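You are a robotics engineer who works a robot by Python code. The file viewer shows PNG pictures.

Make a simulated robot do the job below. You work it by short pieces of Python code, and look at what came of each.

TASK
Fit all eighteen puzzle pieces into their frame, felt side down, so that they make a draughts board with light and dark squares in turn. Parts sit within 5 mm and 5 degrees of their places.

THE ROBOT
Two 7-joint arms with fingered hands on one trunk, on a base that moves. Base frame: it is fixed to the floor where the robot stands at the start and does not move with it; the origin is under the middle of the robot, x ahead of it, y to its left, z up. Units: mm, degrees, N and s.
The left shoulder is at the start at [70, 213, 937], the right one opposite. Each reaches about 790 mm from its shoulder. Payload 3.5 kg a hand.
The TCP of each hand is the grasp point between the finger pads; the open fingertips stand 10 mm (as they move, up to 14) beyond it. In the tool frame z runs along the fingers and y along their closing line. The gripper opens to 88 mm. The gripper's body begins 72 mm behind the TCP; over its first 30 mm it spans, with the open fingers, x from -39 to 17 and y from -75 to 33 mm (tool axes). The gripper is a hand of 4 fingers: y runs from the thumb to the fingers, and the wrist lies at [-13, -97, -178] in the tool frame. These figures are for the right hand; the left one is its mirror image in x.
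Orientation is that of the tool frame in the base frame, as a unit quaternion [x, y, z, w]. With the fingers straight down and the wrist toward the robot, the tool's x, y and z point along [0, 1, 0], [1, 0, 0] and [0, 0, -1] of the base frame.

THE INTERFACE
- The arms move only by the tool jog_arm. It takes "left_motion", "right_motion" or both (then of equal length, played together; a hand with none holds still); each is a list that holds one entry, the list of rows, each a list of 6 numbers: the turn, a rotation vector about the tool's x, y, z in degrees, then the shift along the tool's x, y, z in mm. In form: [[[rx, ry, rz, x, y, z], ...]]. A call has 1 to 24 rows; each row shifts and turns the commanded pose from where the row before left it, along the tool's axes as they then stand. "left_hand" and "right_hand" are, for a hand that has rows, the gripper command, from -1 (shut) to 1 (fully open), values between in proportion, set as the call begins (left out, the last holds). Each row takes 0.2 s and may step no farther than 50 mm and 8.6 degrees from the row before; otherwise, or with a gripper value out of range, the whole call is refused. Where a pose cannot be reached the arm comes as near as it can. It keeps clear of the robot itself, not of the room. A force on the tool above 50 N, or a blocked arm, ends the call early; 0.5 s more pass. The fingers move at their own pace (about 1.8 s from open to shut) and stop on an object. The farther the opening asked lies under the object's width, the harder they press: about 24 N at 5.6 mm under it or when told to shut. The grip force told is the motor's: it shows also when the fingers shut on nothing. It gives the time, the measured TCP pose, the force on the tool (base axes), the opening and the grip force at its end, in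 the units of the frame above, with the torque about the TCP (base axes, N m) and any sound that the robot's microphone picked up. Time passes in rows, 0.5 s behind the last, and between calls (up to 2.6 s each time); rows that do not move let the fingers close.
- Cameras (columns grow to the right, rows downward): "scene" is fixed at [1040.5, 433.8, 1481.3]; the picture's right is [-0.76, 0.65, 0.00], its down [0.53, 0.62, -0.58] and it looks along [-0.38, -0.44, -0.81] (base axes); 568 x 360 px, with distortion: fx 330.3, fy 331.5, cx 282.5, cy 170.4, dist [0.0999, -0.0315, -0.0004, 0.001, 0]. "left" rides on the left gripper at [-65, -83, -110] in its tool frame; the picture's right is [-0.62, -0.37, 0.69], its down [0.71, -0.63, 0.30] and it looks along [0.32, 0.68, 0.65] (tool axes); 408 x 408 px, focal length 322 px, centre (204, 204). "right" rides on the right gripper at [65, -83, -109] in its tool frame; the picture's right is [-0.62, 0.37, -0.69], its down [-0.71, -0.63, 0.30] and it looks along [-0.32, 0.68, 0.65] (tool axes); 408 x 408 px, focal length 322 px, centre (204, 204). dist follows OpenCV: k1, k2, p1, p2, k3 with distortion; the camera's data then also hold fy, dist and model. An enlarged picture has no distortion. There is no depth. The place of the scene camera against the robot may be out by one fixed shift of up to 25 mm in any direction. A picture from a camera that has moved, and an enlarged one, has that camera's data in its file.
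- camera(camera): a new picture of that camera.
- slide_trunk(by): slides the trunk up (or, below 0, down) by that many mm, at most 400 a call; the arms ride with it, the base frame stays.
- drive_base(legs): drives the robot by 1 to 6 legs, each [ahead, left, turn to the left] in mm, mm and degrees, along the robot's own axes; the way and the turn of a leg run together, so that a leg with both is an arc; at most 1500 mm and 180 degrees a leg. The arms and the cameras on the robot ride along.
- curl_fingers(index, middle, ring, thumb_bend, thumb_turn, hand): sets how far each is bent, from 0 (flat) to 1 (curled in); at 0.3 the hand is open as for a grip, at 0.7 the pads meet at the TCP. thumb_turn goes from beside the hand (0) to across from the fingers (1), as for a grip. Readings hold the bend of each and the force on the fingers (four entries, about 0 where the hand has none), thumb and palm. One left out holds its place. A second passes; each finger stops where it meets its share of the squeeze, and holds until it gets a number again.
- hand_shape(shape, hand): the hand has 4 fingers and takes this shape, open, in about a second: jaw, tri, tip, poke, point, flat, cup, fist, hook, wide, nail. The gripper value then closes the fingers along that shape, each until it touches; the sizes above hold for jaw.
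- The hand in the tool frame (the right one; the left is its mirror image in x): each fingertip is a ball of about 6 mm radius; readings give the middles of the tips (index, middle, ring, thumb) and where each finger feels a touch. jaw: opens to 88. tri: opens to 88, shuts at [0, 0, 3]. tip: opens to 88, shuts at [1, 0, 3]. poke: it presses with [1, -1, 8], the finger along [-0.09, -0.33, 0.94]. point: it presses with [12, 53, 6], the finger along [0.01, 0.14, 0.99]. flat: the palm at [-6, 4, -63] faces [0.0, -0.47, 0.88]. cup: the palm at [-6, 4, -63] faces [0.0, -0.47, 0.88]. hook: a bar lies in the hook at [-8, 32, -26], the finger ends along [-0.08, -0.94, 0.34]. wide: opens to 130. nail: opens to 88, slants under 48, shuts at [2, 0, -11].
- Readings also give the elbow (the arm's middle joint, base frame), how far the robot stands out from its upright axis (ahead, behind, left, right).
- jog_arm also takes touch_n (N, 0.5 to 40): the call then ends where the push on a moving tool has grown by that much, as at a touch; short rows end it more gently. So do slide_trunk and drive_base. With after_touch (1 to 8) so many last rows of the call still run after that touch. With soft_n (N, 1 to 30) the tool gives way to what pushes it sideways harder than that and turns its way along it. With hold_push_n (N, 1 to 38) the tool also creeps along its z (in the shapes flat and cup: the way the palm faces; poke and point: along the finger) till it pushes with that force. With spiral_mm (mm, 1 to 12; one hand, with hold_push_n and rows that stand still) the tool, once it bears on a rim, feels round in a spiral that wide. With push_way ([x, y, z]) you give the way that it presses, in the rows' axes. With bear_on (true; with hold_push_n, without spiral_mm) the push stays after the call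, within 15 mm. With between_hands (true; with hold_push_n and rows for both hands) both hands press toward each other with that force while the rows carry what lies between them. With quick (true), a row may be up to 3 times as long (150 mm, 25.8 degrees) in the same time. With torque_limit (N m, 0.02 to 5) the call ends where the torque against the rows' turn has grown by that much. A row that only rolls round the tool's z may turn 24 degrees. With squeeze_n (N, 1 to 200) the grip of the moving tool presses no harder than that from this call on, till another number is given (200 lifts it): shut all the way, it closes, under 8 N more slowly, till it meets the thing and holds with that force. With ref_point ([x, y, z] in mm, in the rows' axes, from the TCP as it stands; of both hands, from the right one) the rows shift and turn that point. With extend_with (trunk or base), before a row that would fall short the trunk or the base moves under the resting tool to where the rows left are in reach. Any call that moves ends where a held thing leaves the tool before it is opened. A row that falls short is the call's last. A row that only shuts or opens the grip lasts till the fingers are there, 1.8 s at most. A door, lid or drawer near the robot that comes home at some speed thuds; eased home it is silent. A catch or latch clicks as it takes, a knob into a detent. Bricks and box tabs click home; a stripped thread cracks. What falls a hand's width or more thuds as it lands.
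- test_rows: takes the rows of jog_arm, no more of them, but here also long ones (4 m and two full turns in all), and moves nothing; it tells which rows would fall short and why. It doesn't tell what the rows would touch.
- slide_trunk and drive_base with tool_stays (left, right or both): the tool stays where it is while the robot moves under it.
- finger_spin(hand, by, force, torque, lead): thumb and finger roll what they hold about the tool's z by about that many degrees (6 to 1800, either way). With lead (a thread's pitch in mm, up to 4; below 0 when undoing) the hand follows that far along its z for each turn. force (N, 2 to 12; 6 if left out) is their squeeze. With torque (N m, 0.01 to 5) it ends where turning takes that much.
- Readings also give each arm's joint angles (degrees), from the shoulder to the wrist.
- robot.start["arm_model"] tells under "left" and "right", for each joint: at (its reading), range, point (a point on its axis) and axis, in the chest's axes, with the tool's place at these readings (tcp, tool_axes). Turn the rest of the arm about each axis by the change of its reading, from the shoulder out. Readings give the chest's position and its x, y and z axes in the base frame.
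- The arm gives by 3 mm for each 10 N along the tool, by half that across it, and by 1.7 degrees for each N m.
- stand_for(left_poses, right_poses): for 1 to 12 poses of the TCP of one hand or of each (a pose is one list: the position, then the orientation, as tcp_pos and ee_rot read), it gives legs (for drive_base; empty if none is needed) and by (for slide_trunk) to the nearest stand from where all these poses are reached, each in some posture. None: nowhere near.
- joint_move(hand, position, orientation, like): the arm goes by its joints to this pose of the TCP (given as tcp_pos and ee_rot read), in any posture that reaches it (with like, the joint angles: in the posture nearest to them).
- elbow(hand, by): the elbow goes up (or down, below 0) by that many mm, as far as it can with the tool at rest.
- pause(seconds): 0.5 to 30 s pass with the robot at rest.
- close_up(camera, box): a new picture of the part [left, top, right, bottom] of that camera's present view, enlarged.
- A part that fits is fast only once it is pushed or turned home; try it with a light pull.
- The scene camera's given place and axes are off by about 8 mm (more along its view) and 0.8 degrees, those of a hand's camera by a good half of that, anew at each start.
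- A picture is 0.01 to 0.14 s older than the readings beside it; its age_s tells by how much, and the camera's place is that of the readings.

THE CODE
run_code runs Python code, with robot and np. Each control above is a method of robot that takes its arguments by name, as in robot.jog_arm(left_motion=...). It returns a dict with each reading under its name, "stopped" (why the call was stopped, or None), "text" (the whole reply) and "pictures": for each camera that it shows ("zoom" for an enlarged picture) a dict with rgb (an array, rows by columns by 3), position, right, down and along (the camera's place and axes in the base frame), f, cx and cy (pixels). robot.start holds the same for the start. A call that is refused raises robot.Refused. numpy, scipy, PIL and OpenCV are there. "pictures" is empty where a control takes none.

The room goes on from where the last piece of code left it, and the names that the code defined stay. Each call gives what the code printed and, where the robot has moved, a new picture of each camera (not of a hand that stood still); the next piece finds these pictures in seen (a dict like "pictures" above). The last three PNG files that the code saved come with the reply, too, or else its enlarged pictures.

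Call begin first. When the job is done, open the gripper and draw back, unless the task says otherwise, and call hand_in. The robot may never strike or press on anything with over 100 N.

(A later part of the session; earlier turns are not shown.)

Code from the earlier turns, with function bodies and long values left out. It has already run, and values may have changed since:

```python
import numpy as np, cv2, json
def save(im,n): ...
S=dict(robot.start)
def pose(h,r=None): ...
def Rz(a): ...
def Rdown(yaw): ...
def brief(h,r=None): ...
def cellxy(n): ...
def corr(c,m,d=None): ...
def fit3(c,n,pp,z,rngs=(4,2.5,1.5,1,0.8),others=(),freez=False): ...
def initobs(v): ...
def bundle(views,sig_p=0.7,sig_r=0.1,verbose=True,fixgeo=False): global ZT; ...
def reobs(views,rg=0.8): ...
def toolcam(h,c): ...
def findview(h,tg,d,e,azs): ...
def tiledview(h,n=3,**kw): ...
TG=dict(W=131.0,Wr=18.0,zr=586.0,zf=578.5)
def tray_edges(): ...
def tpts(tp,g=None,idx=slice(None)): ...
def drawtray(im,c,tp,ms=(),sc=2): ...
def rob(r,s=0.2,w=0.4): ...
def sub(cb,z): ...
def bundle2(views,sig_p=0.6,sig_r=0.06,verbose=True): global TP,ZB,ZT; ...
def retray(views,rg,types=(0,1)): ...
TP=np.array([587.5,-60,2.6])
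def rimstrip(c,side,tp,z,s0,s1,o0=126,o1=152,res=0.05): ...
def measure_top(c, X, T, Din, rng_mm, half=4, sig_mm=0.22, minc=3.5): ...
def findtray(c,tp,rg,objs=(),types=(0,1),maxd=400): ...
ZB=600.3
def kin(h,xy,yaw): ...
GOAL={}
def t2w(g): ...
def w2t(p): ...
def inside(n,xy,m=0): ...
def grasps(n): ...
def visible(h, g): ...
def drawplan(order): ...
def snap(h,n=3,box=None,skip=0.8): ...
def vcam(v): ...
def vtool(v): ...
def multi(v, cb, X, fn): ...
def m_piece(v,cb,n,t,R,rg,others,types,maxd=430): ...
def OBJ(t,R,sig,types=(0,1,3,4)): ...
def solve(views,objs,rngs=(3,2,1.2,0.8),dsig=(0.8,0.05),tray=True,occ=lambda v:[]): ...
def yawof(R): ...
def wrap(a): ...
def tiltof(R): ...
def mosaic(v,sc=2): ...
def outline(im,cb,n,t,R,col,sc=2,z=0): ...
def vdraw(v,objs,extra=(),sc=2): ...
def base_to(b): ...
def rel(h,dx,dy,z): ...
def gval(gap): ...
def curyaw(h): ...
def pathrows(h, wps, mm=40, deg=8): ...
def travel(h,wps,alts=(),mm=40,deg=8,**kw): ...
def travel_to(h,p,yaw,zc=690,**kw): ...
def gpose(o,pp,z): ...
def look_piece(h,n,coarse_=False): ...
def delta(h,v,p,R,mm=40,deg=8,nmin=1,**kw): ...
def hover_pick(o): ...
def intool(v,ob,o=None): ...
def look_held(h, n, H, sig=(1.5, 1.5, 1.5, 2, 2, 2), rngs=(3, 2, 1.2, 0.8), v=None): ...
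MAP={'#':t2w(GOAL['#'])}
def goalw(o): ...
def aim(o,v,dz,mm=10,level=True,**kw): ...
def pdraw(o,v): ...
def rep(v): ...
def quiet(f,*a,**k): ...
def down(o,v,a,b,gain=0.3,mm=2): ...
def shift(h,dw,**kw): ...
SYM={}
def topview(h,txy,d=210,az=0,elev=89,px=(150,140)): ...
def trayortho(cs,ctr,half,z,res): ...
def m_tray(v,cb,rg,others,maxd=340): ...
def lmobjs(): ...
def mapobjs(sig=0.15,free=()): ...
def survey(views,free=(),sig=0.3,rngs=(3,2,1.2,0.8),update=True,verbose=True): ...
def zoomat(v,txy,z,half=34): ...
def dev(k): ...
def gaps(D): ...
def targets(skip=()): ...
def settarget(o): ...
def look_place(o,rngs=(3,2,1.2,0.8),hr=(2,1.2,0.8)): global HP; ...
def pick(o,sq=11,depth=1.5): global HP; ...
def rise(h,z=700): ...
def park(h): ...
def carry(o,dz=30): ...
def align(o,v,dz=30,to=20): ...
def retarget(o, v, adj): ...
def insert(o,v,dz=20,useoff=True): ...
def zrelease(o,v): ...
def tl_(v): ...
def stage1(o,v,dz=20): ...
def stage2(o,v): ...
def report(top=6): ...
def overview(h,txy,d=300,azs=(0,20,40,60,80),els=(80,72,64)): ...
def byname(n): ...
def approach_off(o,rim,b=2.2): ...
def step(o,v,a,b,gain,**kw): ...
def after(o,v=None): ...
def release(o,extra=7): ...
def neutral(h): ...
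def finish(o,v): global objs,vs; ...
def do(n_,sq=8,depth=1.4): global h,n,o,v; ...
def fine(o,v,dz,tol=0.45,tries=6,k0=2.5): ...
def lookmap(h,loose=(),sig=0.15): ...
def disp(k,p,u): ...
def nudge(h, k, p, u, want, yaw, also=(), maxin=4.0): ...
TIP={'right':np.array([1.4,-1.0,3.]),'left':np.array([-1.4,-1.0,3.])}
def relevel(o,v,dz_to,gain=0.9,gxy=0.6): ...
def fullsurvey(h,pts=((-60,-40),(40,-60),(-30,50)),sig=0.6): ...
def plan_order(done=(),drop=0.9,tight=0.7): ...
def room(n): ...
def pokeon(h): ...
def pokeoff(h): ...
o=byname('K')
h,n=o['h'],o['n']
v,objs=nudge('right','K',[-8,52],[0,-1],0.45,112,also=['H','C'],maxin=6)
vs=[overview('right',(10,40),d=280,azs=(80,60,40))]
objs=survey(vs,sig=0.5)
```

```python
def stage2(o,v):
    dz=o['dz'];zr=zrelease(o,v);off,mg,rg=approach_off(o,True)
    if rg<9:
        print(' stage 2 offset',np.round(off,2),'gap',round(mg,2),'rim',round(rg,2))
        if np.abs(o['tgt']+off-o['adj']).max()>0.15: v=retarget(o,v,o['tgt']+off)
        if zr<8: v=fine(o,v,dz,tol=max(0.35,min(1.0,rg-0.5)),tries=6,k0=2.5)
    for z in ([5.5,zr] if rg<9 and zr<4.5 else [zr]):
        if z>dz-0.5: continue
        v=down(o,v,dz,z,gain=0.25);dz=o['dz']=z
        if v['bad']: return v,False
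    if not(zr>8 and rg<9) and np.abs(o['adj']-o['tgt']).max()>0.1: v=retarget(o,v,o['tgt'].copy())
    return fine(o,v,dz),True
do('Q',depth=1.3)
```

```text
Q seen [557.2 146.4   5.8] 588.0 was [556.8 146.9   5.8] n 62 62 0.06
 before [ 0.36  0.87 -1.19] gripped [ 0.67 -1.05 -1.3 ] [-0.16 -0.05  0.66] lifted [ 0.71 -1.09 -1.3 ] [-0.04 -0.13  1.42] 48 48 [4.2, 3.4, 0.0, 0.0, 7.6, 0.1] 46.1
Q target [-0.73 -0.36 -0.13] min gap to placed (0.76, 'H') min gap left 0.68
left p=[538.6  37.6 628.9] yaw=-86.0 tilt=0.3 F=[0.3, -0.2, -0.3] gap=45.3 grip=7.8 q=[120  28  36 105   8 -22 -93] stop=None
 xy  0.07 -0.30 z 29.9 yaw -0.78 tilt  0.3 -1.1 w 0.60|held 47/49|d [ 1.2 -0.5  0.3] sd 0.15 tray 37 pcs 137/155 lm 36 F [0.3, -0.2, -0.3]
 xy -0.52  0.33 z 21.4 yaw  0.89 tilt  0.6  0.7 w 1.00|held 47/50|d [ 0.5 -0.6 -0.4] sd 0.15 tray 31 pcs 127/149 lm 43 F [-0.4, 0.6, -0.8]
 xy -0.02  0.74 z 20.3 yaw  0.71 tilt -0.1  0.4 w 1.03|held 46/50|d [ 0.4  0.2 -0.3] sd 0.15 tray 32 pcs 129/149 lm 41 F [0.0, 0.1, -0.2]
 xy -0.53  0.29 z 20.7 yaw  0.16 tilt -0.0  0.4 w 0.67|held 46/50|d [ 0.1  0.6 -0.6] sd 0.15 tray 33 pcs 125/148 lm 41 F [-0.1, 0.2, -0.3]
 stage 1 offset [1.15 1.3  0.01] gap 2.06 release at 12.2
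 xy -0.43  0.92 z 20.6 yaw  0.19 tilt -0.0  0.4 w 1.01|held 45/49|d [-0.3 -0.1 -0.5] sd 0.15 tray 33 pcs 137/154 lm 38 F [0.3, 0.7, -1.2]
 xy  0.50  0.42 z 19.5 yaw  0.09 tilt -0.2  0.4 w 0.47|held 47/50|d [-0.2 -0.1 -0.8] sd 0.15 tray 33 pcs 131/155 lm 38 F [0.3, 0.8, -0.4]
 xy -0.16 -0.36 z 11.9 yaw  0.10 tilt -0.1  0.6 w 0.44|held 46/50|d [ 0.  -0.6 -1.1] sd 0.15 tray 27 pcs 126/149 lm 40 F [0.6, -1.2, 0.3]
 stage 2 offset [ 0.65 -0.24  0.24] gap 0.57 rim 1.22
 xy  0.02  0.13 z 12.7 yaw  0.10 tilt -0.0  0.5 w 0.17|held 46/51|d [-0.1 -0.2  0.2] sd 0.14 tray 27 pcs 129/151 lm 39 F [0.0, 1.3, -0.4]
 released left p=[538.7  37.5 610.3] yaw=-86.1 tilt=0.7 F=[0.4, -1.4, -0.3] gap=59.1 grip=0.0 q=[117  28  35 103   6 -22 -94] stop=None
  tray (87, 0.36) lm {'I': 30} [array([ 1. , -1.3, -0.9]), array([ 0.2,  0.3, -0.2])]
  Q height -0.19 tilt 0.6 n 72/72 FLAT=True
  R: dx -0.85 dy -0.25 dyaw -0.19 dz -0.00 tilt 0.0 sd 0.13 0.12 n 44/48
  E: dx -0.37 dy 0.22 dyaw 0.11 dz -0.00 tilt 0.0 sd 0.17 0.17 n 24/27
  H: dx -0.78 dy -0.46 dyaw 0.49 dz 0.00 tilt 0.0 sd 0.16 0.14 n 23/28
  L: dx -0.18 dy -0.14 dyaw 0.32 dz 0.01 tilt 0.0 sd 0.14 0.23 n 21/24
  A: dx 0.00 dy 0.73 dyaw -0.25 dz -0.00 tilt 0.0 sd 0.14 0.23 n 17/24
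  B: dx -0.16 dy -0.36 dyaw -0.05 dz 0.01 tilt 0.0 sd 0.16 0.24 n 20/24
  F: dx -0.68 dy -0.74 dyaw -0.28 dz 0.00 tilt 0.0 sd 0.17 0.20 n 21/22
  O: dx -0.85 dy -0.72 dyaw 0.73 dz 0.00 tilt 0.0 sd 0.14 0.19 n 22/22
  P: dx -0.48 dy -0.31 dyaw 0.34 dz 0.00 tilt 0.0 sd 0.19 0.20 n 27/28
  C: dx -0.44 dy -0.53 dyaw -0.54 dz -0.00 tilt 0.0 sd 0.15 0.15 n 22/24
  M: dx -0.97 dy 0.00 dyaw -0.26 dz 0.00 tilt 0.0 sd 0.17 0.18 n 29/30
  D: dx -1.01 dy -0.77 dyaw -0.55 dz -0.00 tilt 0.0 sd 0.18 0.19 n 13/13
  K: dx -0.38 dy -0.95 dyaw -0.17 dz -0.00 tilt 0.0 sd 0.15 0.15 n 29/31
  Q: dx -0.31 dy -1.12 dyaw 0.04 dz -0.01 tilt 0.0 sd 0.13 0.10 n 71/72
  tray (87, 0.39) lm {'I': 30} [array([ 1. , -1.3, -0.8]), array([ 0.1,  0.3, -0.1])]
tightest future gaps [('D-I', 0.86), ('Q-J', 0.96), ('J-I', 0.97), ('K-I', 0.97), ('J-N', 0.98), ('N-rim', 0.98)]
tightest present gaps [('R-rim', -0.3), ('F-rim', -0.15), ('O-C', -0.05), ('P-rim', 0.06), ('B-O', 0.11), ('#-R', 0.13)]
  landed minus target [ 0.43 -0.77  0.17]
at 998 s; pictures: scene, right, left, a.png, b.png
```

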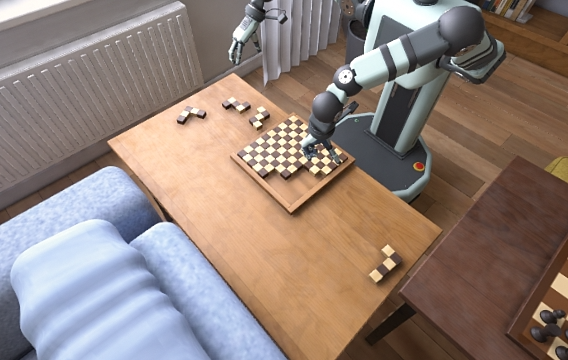

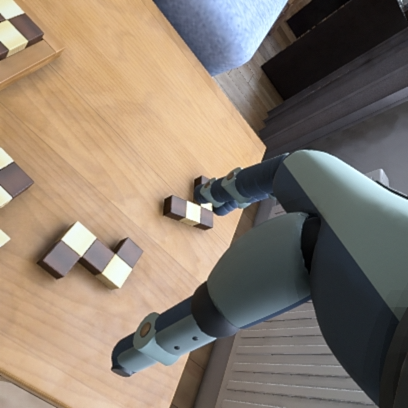

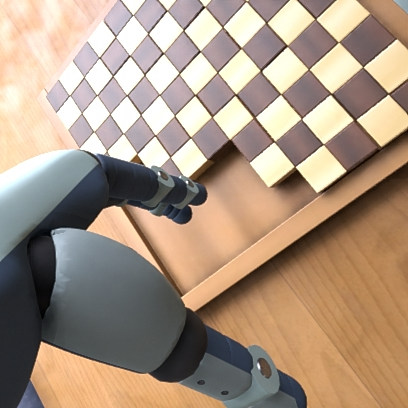

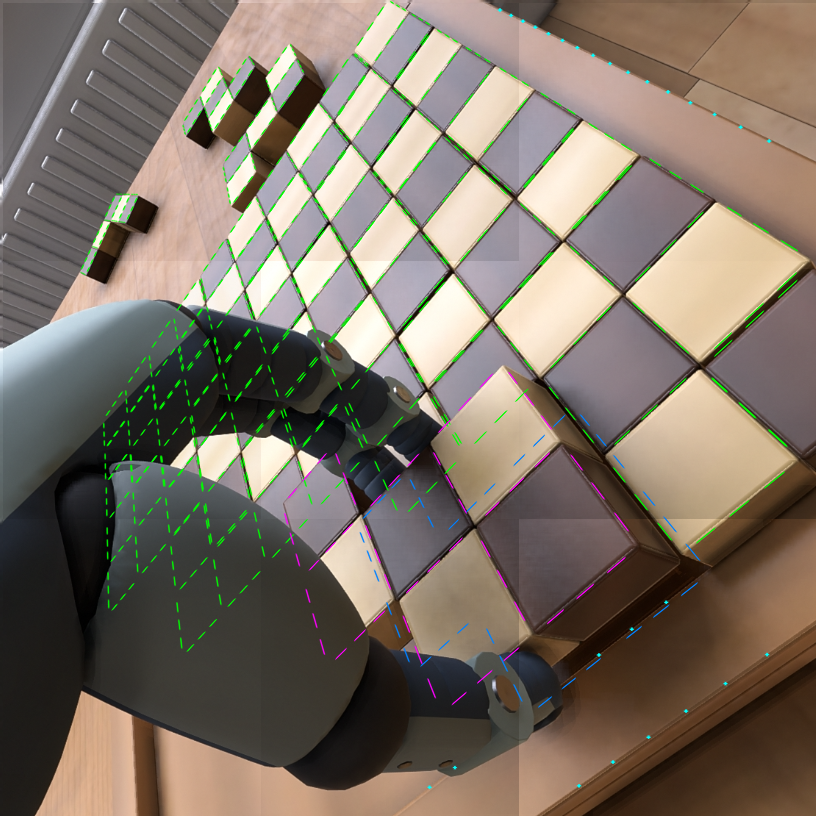

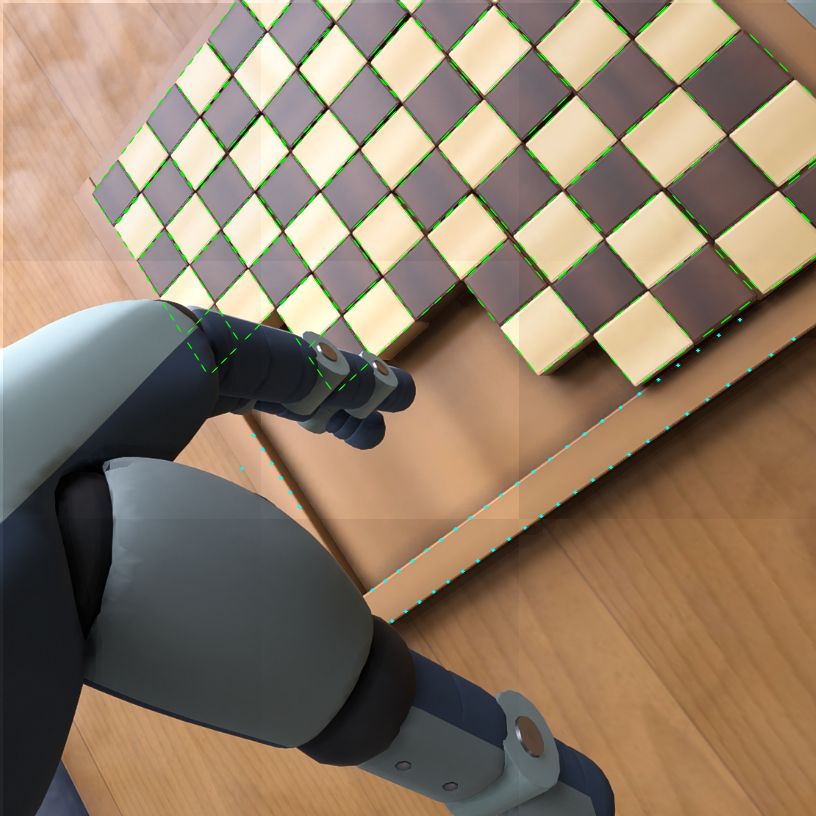

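```python
byname('J')['b2']=np.array([25.,80.]);do('J',depth=1.3)
```

```text
J seen [ 583.1 -386.6    1.1] 588.7 was [ 582.3 -385.8    1.3] n 45 42 0.1
 before [-0.71 -0.64 -1.04] gripped [-1.15 -0.95 -1.11] [-0.17  0.68  0.27] lifted [-1.31 -0.89 -1.03] [0.24 2.18 0.22] 33 33 [3.6, 4.3, 0.0, 0.0, 7.8, 0.1] 20.4
J target [-0.32 -0.7   0.  ] min gap to placed (0.96, 'Q') min gap left 0.86
right p=[596.6  33.4 629.4] yaw=2.9 tilt=0.1 F=[1.1, 0.1, 0.4] gap=20.0 grip=8.4 q=[116   7  48  94  45  13  -7] stop=None
 xy  1.78 -0.38 z 30.6 yaw -0.79 tilt  1.0 -0.0 w 2.15|held 32/33|d [ 0.  -0.4  0.1] sd 0.20 tray 36 pcs 24/25 lm 0 F [1.1, 0.1, 0.4]
 xy -0.12  0.45 z 20.2 yaw  0.01 tilt  0.3 -0.2 w 0.52|held 31/33|d [-0.9 -0.9  0.1] sd 0.21 tray 38 pcs 19/21 lm 0 F [0.1, 0.3, -0.6]
 xy -0.44  0.53 z 19.6 yaw  0.00 tilt  0.3 -0.3 w 0.60|held 33/36|d [0.9 0.1 0.3] sd 0.21 tray 38 pcs 14/16 lm 0 F [-0.4, -0.5, -0.6]
 stage 1 offset [1.29 1.06 0.01] gap 2.23 release at 10.8
 xy -0.61  0.07 z 19.3 yaw  0.00 tilt  0.3 -0.3 w 0.55|held 34/36|d [-0.2  0.2  0.6] sd 0.21 tray 38 pcs 21/21 lm 0 F [0.8, 0.1, -0.5]
 xy -0.75  0.02 z 12.9 yaw -0.29 tilt  0.8  0.0 w 0.88|held 34/37|d [0.1 0.6 0.7] sd 0.22 tray 31 pcs 14/15 lm 0 F [-0.4, 0.0, 0.3]
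 stage 2 offset [ 0.77 -0.23  0.14] gap 0.92 rim 1.54
 xy -1.04  0.71 z 13.7 yaw -0.26 tilt  0.8 -0.2 w 1.11|held 35/38|d [ 0.1 -0.1 -0.1] sd 0.21 tray 38 pcs 14/16 lm 0 F [0.6, 0.0, -0.4]
 xy -0.30  0.11 z 11.5 yaw  0.44 tilt  0.8 -0.6 w 0.48|held 29/30|d [ 0.5 -0.5  0.8] sd 0.21 tray 38 pcs 14/16 lm 0 F [0.3, 0.5, -0.3]
 xy -0.23  0.09 z 11.4 yaw  0.54 tilt  0.8 -0.9 w 0.52|held 29/31|d [ 0.5 -0.5  0.7] sd 0.21 tray 38 pcs 14/15 lm 0 F [0.1, 0.3, -1.2]
 xy  0.09  0.09 z 11.3 yaw  0.81 tilt  0.7 -1.3 w 0.74|held 26/27|d [ 0.5 -0.5  0.7] sd 0.22 tray 38 pcs 16/17 lm 0 F [0.4, 0.2, -0.9]
 xy  0.16 -0.21 z 10.8 yaw  0.40 tilt  0.4 -1.4 w 0.63|held 28/29|d [-0.3  0.5 -0.1] sd 0.21 tray 38 pcs 14/15 lm 0 F [0.8, 0.6, 0.3]
 xy  0.21 -0.21 z 10.8 yaw  0.57 tilt  0.4 -1.5 w 0.79|held 28/28|d [-0.4  0.5  0. ] sd 0.23 tray 38 pcs 11/11 lm 0 F [-0.4, -0.9, 0.4]
 xy -0.54  0.38 z 10.8 yaw  0.03 tilt  0.2 -1.3 w 0.44|held 26/30|d [-0.   1.1  0.4] sd 0.22 tray 40 pcs 16/18 lm 0 F [0.7, 0.0, 0.3]
 released right p=[594.8  34.6 609.6] yaw=2.6 tilt=0.6 F=[-0.6, 0.3, -0.3] gap=31.0 grip=0.1 q=[114   6  47  93  45  16  -7] stop=None
  tray (87, 0.26) lm {'I': 20} [array([ 0.2, -0.4,  0.2]), array([-0.5,  0.1,  0.2])]
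  J height 4.58 tilt 6.4 n 78/84 FLAT=False
at 1037 s; pictures: scene, right, left, a.png, b.png
```

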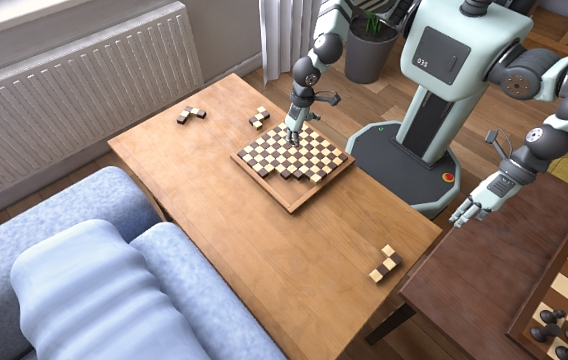

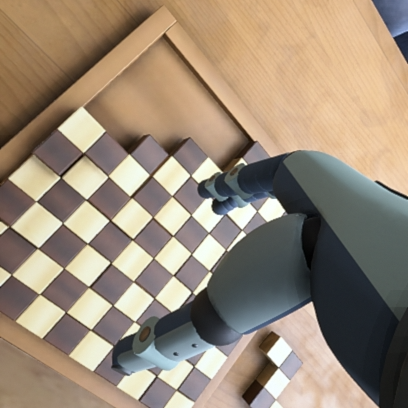

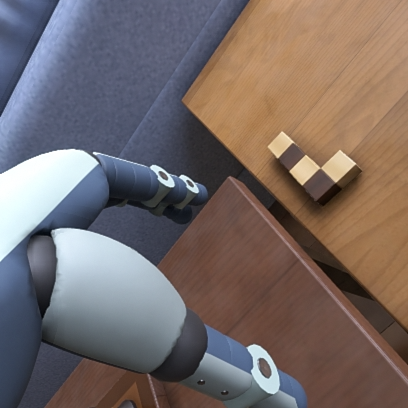

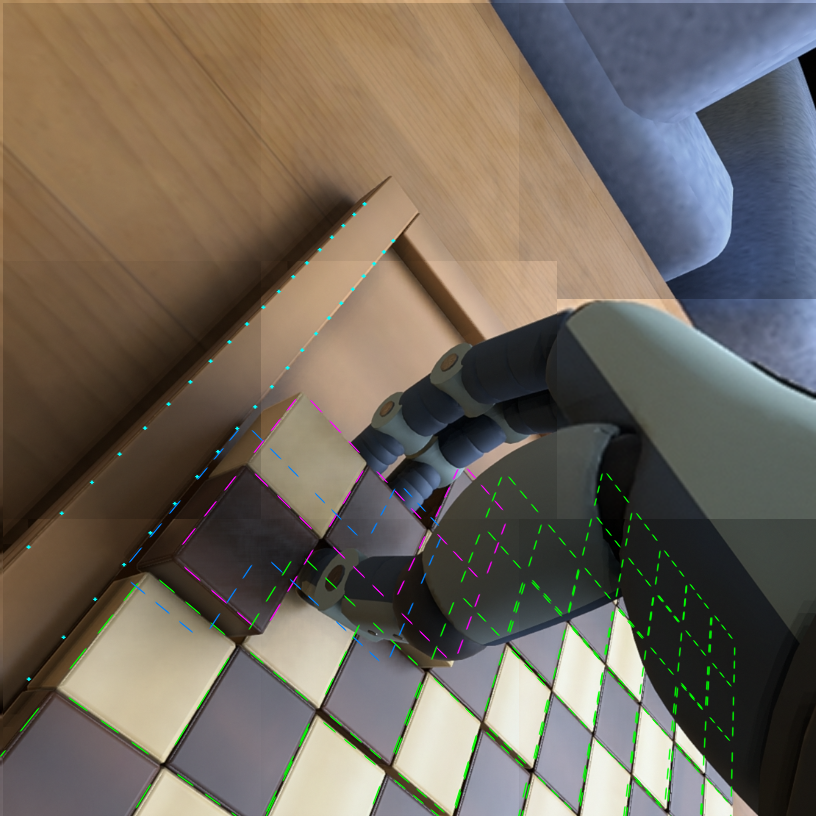

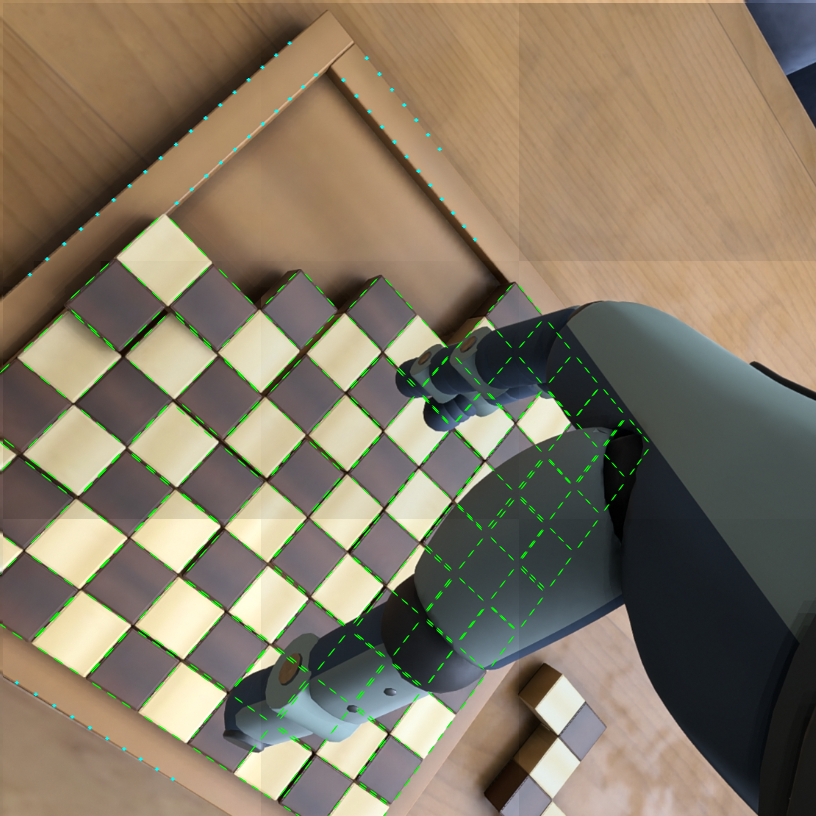

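```python
ob=objs['J'];Q=Rz(TP[2]);Cw=np.c_[cellxy('J'),np.zeros(5)]
low=(Cw+[0,0,-16.5])@ob['R'].T+ob['t'];print(np.round(np.c_[(low[:,:2]-TP[:2])@Q[:2,:2],low[:,2]-TG['zf']],2),wrap(yawof(ob['R'])-TP[2]))
def lookfree(h,k,t,R):
    v=snap(h);objs=mapobjs(0.15);objs[k]=OBJ(t,R,[2,2,3,4,4,2]);solve([v],objs,rngs=(5,3.5,2.5,1.5,0.8),dsig=(0.6,0.04));ob=objs[k]
    e=w2t(np.r_[ob['t'][:2],yawof(ob['R'])])-GOAL[k]-[0,0,SYM.get(k,0)];print(f"  {k} dev {e[0]:.2f} {e[1]:.2f} {wrap(e[2]):.2f} height {ob['t'][2]-ZB:.2f} tilt {tiltof(ob['R']):.1f} n {ob['inl']}/{ob['n']} F {S[h+'_ft_force']}");return v,objs
neutral('right');base_to([120,60]);yaw=112;R=Rdown(yaw)
def tipto(txy,z): return np.r_[t2w(np.r_[txy,0])[:2],z]-R@TIP['right']
travel_to('right',tipto([2,143],680),yaw,zc=700);pokeon('right');travel_to('right',tipto([2,143],ZB+22),yaw,zc=660,mm=15)
v,objs=lookfree('right','J',ob['t'],ob['R']);ob=objs['J']
r=delta('right',v,tipto([2,143],ZB+2.5),R,mm=4,touch_n=2.5);print(r['stopped']);v,objs=lookfree('right','J',ob['t'],ob['R']);ob=objs['J'];save(vdraw(v,{k:objs[k] for k in MAP}),'a.png')
```

```text
[[ 37.99  67.15   1.38]
 [ 12.07 118.82   7.52]
 [ 12.03  92.98   4.65]
 [ 12.    67.14   1.79]
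 [-13.93 118.81   7.93]] 0.021446710021848503
  J dev -2.57 -0.63 -1.47 height 7.00 tilt 6.2 n 26/31 F [-0.8, -0.1, 0.3]
None
  J dev -2.75 -0.45 -1.52 height 6.76 tilt 5.7 n 28/33 F [0.1, -0.5, 0.5]
at 1053 s; pictures: scene, right, left, a.png
```

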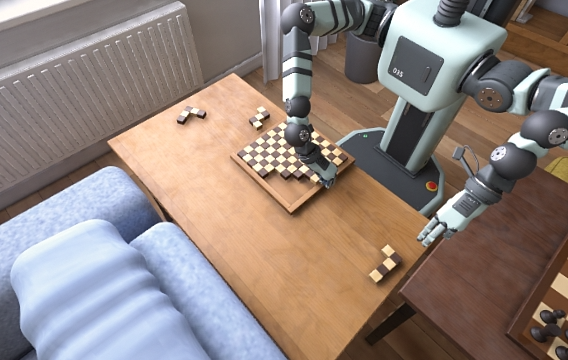

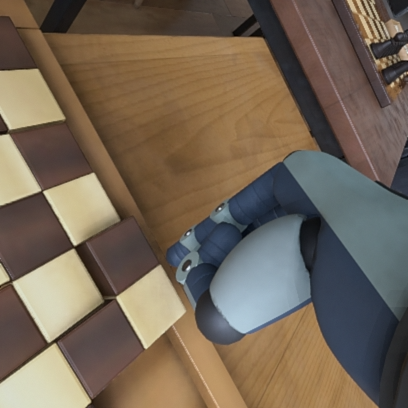

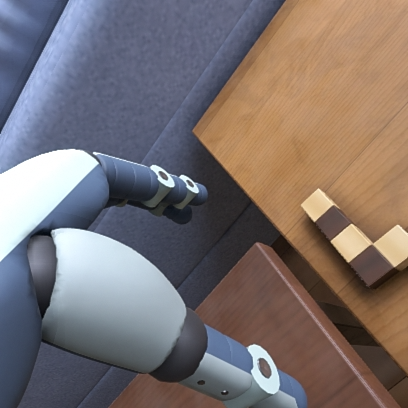

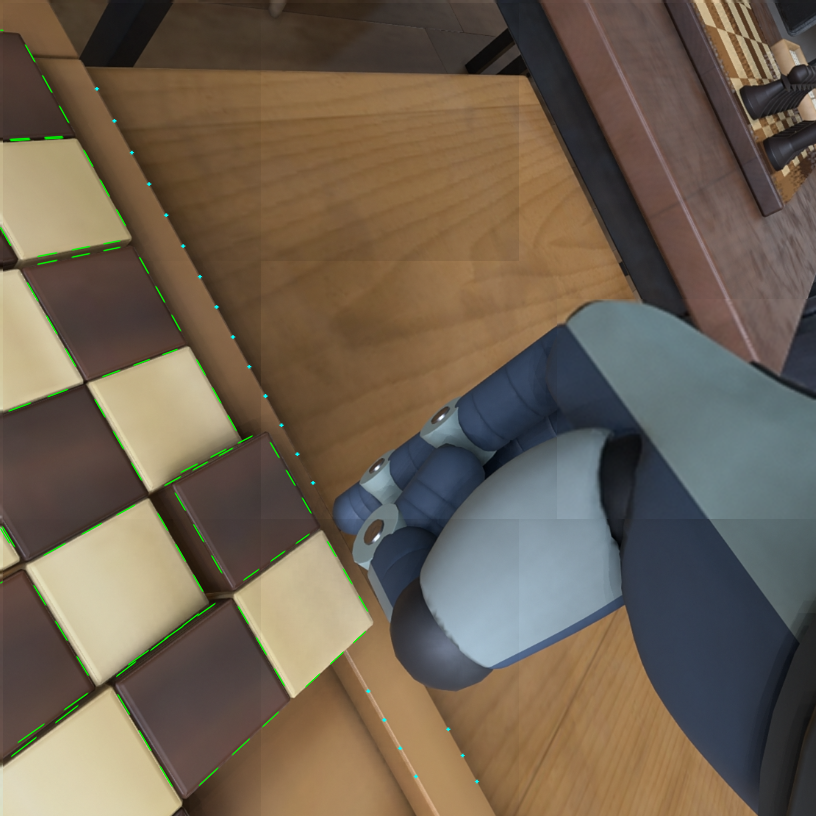

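```python
U=Rz(TP[2])@np.array([0,-1.,0]);adv=0
for st in[4,1.2,1.2,1,1,1,1,1,1]:
    shift('right',U*st,mm=1.5);adv+=st;print(adv,end='');v,objs=lookfree('right','J',ob['t'],ob['R']);ob=objs['J']
    if ob['t'][2]-ZB<2.5 or ob['inl']<0.5*ob['n'] or np.array(S['right_ft_force'])@U<-3: break
save(vdraw(v,{k:objs[k] for k in MAP}),'a.png')
```

```text
4  J dev -2.86 -1.25 -1.69 height 7.66 tilt 5.4 n 24/28 F [-0.6, 0.0, 0.5]
5.2  J dev -2.96 -1.13 -1.67 height 7.61 tilt 5.1 n 23/28 F [0.2, 0.1, -0.5]
6.4  J dev -1.76 -0.87 -0.32 height 6.77 tilt 3.6 n 21/29 F [0.7, -0.6, -0.7]
7.4  J dev -1.54 -0.78 -0.21 height 6.42 tilt 4.2 n 22/29 F [-0.2, 0.0, 0.6]
8.4  J dev -1.61 -0.69 -0.09 height 6.40 tilt 4.7 n 24/30 F [-0.7, 0.1, -1.3]
9.4  J dev -1.25 -0.20 -0.12 height 0.94 tilt 2.7 n 16/18 F [0.4, 0.5, 0.3]
at 1056 s; pictures: scene, right, a.png
```

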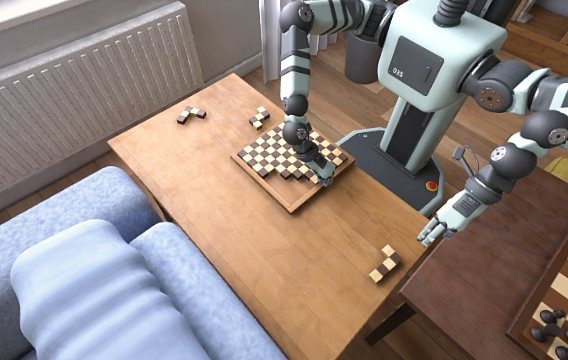

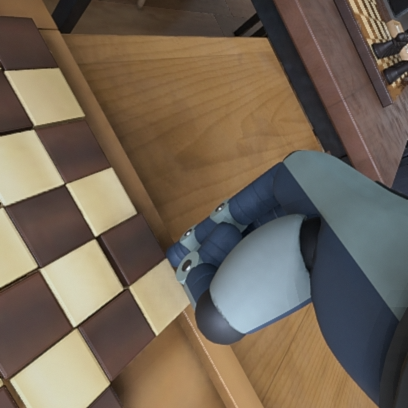

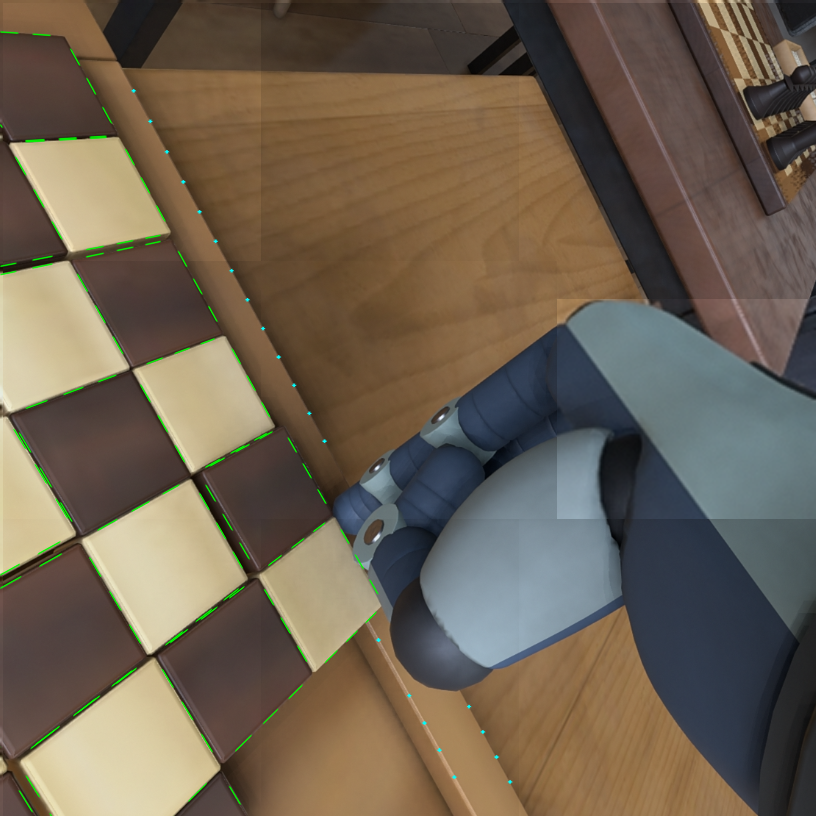

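```python
import inspect
shift('right', Rz(TP[2])@np.array([0,3,0.]))
shift('right',[0,0,25],mm=8)
pokeoff('right')
print([k for k in ['overview','survey','report','do','fullsurvey','nudge','room','finish'] if k in globals()])
```

```text
['overview', 'survey', 'report', 'do', 'fullsurvey', 'nudge', 'room', 'finish']
at 1060 s; pictures: scene, right
```

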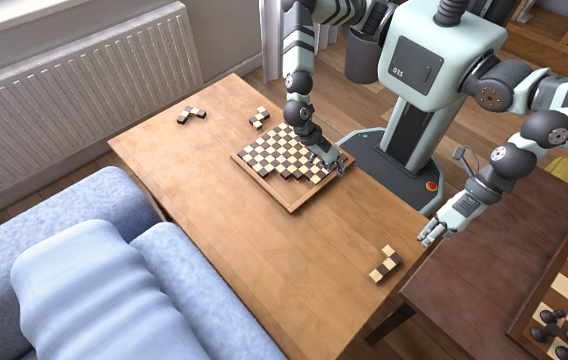

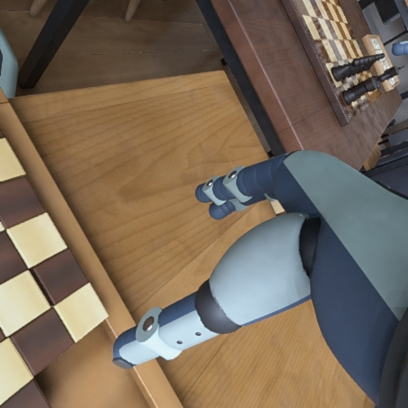

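```python
print(pose('right')[0], yawof(pose('right')[1]) if False else '')
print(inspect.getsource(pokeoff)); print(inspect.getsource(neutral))
neutral('right')
vs=[x for x in [overview('right',(20,70),d=270,azs=(20,0,40)),overview('right',(20,80),d=270,azs=(60,70,50,40))] if x]
print(len(vs))
objs=survey(vs,['J'],update=False)
save(np.hstack([vdraw(x,{k:objs[k] for k in MAP}) for x in vs[:2]]),'a.png')
```

```text
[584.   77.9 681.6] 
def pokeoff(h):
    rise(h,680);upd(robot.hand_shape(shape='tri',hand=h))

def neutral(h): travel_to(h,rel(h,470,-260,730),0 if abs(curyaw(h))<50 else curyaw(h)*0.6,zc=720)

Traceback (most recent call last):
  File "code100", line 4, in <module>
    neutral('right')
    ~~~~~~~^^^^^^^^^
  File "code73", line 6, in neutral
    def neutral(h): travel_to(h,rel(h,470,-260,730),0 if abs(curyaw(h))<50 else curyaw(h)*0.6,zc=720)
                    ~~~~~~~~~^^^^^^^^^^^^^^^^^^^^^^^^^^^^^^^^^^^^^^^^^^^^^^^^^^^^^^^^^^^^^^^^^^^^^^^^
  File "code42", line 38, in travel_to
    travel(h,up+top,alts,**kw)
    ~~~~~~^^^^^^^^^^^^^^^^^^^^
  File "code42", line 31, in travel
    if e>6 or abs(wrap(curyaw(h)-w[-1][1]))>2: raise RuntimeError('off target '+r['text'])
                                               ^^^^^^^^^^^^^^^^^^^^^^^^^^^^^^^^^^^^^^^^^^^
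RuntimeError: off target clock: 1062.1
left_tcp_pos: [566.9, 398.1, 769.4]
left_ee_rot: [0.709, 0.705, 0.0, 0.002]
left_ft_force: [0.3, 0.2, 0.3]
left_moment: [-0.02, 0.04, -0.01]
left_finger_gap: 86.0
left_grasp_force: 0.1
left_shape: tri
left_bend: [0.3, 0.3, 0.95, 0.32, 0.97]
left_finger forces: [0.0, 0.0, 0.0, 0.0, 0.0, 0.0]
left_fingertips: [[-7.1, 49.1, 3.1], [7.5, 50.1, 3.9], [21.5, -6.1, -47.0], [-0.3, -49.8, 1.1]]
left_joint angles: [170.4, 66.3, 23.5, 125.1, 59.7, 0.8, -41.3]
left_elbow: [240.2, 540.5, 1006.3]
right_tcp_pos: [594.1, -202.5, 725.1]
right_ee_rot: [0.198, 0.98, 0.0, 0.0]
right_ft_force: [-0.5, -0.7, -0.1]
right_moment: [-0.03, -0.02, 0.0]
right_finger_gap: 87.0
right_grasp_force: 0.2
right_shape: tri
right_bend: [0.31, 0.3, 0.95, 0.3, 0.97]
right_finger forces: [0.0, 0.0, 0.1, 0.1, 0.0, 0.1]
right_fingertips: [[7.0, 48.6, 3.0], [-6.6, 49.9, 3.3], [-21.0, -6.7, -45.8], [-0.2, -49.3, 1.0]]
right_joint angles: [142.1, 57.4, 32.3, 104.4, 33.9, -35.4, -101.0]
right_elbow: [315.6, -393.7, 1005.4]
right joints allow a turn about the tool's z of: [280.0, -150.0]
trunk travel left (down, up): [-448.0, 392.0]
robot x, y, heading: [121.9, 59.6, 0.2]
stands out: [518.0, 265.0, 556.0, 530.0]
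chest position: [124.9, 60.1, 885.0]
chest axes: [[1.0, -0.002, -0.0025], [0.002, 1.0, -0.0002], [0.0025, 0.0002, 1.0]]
at 1062 s; pictures: scene, right
```

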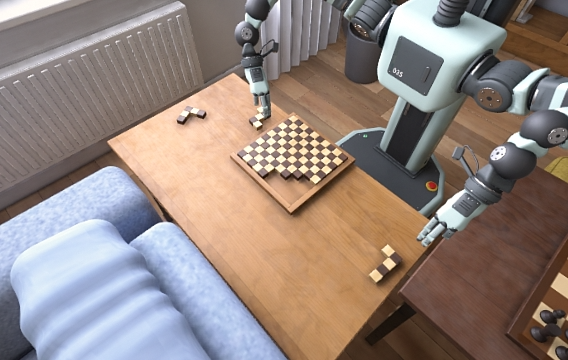

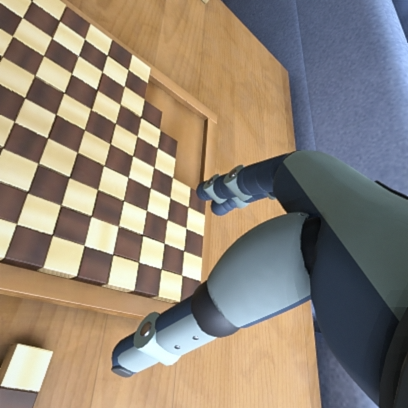

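```python
vs=[x for x in [overview('right',(20,70),d=270,azs=(20,0,40)),overview('right',(20,80),d=270,azs=(60,70,50,40))] if x]
print(len(vs))
objs=survey(vs,['J'],update=False)
save(np.hstack([vdraw(x,{k:objs[k] for k in MAP}) for x in vs[:2]]),'a.png')
```

```text
2
  E: dx -0.27 dy 0.21 dyaw 0.08 dz -0.00 tilt 0.0 sd 0.18 0.16 n 6/6
  H: dx -0.89 dy -0.61 dyaw 0.46 dz 0.00 tilt 0.0 sd 0.13 0.11 n 23/23
  L: dx -0.11 dy -0.22 dyaw 0.31 dz 0.00 tilt 0.0 sd 0.14 0.15 n 12/12
  A: dx -0.03 dy 0.58 dyaw -0.19 dz 0.00 tilt 0.0 sd 0.16 0.18 n 10/10
  B: dx -0.08 dy -0.09 dyaw -0.01 dz -0.01 tilt 0.0 sd 0.16 0.17 n 11/11
  F: dx -0.66 dy -0.85 dyaw -0.25 dz 0.00 tilt 0.0 sd 0.16 0.18 n 9/9
  O: dx -0.80 dy -0.70 dyaw 0.73 dz -0.00 tilt 0.0 sd 0.12 0.14 n 21/21
  P: dx -0.55 dy -0.18 dyaw 0.35 dz -0.00 tilt 0.0 sd 0.16 0.17 n 13/13
  C: dx -0.39 dy -0.58 dyaw -0.52 dz -0.00 tilt 0.0 sd 0.11 0.12 n 28/28
  M: dx -1.06 dy -0.02 dyaw -0.28 dz 0.00 tilt 0.0 sd 0.13 0.14 n 14/14
  D: dx -1.06 dy -0.98 dyaw -0.58 dz -0.00 tilt 0.0 sd 0.13 0.12 n 27/29
  K: dx -0.16 dy -1.11 dyaw -0.05 dz 0.00 tilt 0.0 sd 0.10 0.10 n 49/53
  Q: dx -0.28 dy -1.26 dyaw 0.05 dz 0.00 tilt 0.0 sd 0.12 0.10 n 32/32
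  J: dx -0.58 dy -0.08 dyaw 0.04 dz -0.25 tilt 0.9 sd 0.14 0.15 n 56/64
  tray (94, 0.18) lm {'I': 10} [array([-0. , -0.6,  0.6]), array([-0.1, -1. ,  0.2])]
at 1066 s; pictures: scene, right, a.png
```

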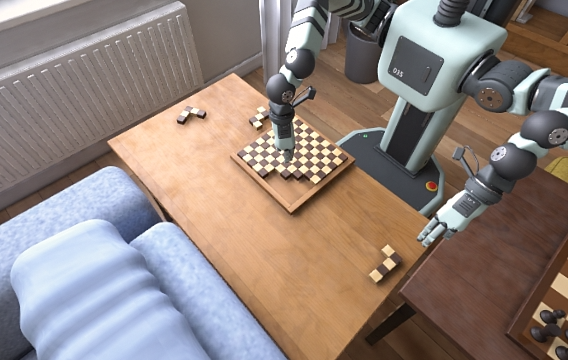

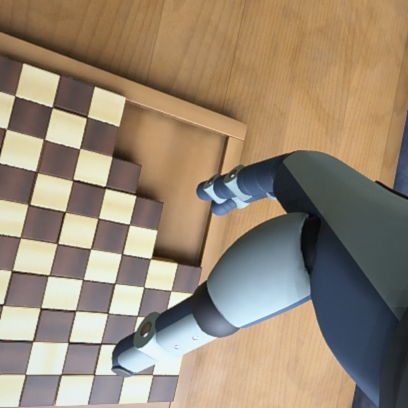

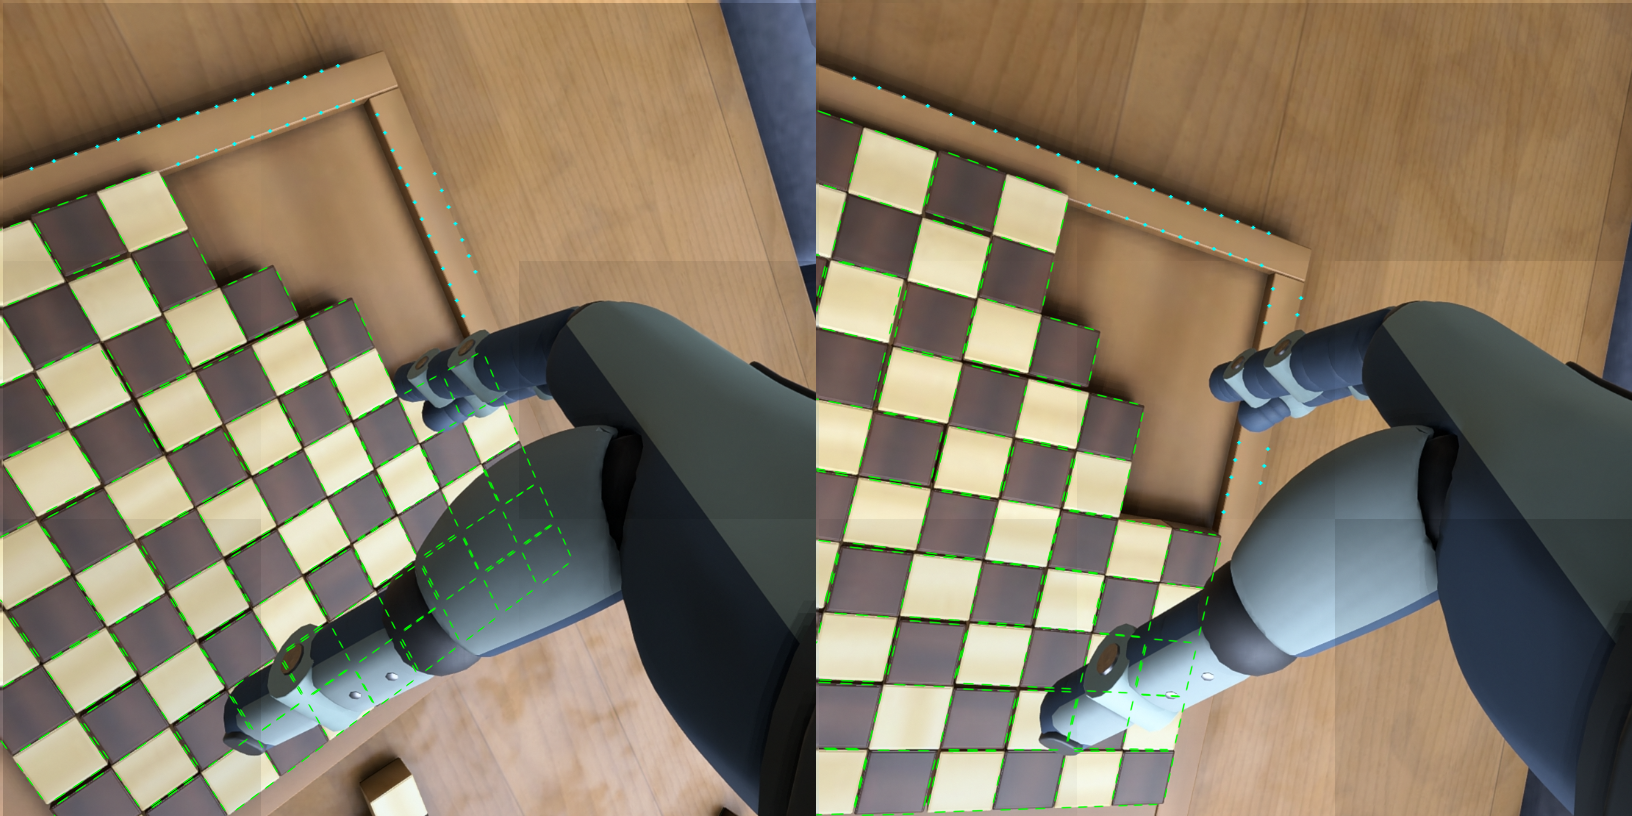

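```python
objs=survey(vs,sig=0.5)
report()
for k in 'ING':
    try: print(k, room(k))
    except Exception as e: print(k,e)
print(byname('I'))
```

```text
E: dx -0.17 dy 0.18 dyaw 0.04 dz -0.00 tilt 0.0 sd 0.22 0.19 n 6/6
  H: dx -0.81 dy -0.67 dyaw 0.43 dz 0.00 tilt 0.0 sd 0.15 0.12 n 23/23
  L: dx -0.02 dy -0.26 dyaw 0.31 dz 0.00 tilt 0.0 sd 0.16 0.18 n 12/12
  A: dx 0.03 dy 0.49 dyaw -0.11 dz 0.00 tilt 0.0 sd 0.20 0.21 n 10/10
  B: dx 0.02 dy -0.07 dyaw 0.01 dz -0.00 tilt 0.0 sd 0.19 0.20 n 11/11
  F: dx -0.60 dy -0.92 dyaw -0.20 dz 0.00 tilt 0.0 sd 0.18 0.21 n 9/9
  O: dx -0.71 dy -0.73 dyaw 0.73 dz -0.00 tilt 0.0 sd 0.14 0.16 n 21/21
  P: dx -0.50 dy -0.21 dyaw 0.34 dz -0.00 tilt 0.0 sd 0.19 0.20 n 13/13
  C: dx -0.30 dy -0.62 dyaw -0.52 dz -0.00 tilt 0.0 sd 0.13 0.14 n 28/28
  M: dx -1.00 dy -0.07 dyaw -0.30 dz 0.00 tilt 0.0 sd 0.16 0.17 n 14/14
  D: dx -0.99 dy -1.06 dyaw -0.60 dz -0.00 tilt 0.0 sd 0.15 0.14 n 27/29
  K: dx -0.06 dy -1.17 dyaw -0.02 dz 0.00 tilt 0.0 sd 0.12 0.11 n 49/53
  Q: dx -0.19 dy -1.32 dyaw 0.06 dz 0.00 tilt 0.0 sd 0.14 0.11 n 32/32
  J: dx -0.53 dy -0.09 dyaw -0.06 dz -0.00 tilt 0.0 sd 0.13 0.10 n 55/61
  tray (94, 0.13) lm {'I': 10} [array([ 0.1, -0.7,  0.6]), array([ 0. , -1.1,  0.2])]
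tightest future gaps [('K-I', 0.77), ('J-N', 0.78), ('I-rim', 0.85), ('N-rim', 0.93), ('I-G', 0.93), ('D-I', 0.94)]
tightest present gaps [('R-rim', -0.3), ('B-O', -0.2), ('F-rim', -0.15), ('O-C', -0.11), ('R-Q', -0.05), ('M-D', -0.04)]
I best offset [1.15 0.51 0.02] min 2.2 {('D', 0, -1): 2.35, ('rim', 1, 0): -0.51, ('J', -1, 0): 2.68, ('K', -1, 0): 2.2, ('K', 0, -1): 2.67}
I None
N best offset [ 0.79  0.88 -0.06] min 2.02 {('J', 0, -1): 2.02, ('J', -1, 0): 2.3, ('rim', 1, 0): -0.16, ('rim', 0, 1): -0.27}
N None
G best offset [0. 0. 0.] min 9 {('rim', 1, 0): 0.65}
G None
{'n': 'I', 'ang': 90, 'c': array([-3.25,  0.  ]), 'w': 1, 'lat': np.float64(3.25), 'alo': np.float64(0.0), 'foot': array([[  5.75, -15.  ],
       [ -3.25, -15.  ],
       [-12.25, -15.  ],
       [  5.75, -23.  ],
       [ -3.25, -23.  ],
       [-12.25, -23.  ],
       [  5.75, -32.  ],
       [ -3.25, -32.  ],
       [-12.25, -32.  ],
       [ 12.25,  15.  ],
       [  4.75,  15.  ],
       [ -3.25,  15.  ],
       [-11.25,  15.  ],
       [-18.75,  15.  ],
       [ 12.25,  23.  ],
       [  4.75,  23.  ],
       [ -3.25,  23.  ],
       [-11.25,  23.  ],
       [-18.75,  23.  ],
       [ 12.25,  32.  ],
       [  4.75,  32.  ],
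       [ -3.25,  32.  ],
       [-11.25,  32.  ],
       [-18.75,  32.  ]]), 'marg': np.True_, 'h': 'right', 'sym': 180, 'blk': {'K', 'G'}, 'yp': np.float64(86.99620635515228), 'yq': np.float64(2.766651427410011), 'b1': array([ 60., -40.]), 'b2': array([120., 120.]), 'c1': np.float64(0.1162527056093925), 'c2': np.float64(0.3451276040585357), 'vis': np.float64(2.25), 'cost': np.float64(0.9642295549277423)}
at 1066 s; pictures: none, as the robot has not moved
```

```python
for k in 'NG': print({a:b for a,b in byname(k).items() if a!='foot'})
```

```text
{'n': 'N', 'ang': 270, 'c': array([1.3, 5.2]), 'w': 1, 'lat': np.float64(1.2999999999999972), 'alo': np.float64(-5.199999999999999), 'marg': np.True_, 'h': 'left', 'sym': 0, 'blk': {'G', 'rim'}, 'yp': np.float64(-92.04768111405684), 'yq': np.float64(-87.23334857258999), 'b1': array([140., -20.]), 'b2': array([200., -40.]), 'c1': np.float64(0.12223676985404822), 'c2': np.float64(0.1358488983399743), 'vis': np.float64(3.0), 'cost': np.float64(0.4608143325414667)}
{'n': 'G', 'ang': 270, 'c': array([  7.15, -15.6 ]), 'w': 1, 'lat': np.float64(7.1499999999999915), 'alo': np.float64(15.600000000000001), 'marg': np.True_, 'h': 'right', 'sym': 0, 'blk': {'N', 'I'}, 'yp': np.float64(-60.671738245413565), 'yq': np.float64(92.76665142741001), 'b1': array([200.,  20.]), 'b2': array([240.,  60.]), 'c1': np.float64(0.19418473844780892), 'c2': np.float64(0.2452096747106065), 'vis': np.float64(2.75), 'cost': np.float64(1.2014383896728231)}
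at 1066 s; pictures: none, as the robot has not moved
```

```python
o=byname('I');h,n=o['h'],o['n'];oh='left'
if np.linalg.norm(pose(oh)[0]-rel(oh,440,-340,770))>70: park(oh)
try: neutral(h)
except RuntimeError as e: print(str(e)[:100])
pick(o,sq=8,depth=1.3)
```

```text
I seen [ 554.  -279.2   -3.1] 588.1 was [ 555.2 -279.2   -3. ] n 45 44 0.08
 before [-0.46  0.11 -1.29] gripped [-0.73 -1.55 -0.78] [0.21 0.19 0.44] lifted [-0.83 -1.6  -0.7 ] [0.27 0.68 0.8 ] 35 36 [4.1, 4.1, 0.0, 0.1, 8.3, 0.0] 18.0
at 1076 s; pictures: scene, right, left, a.png
```

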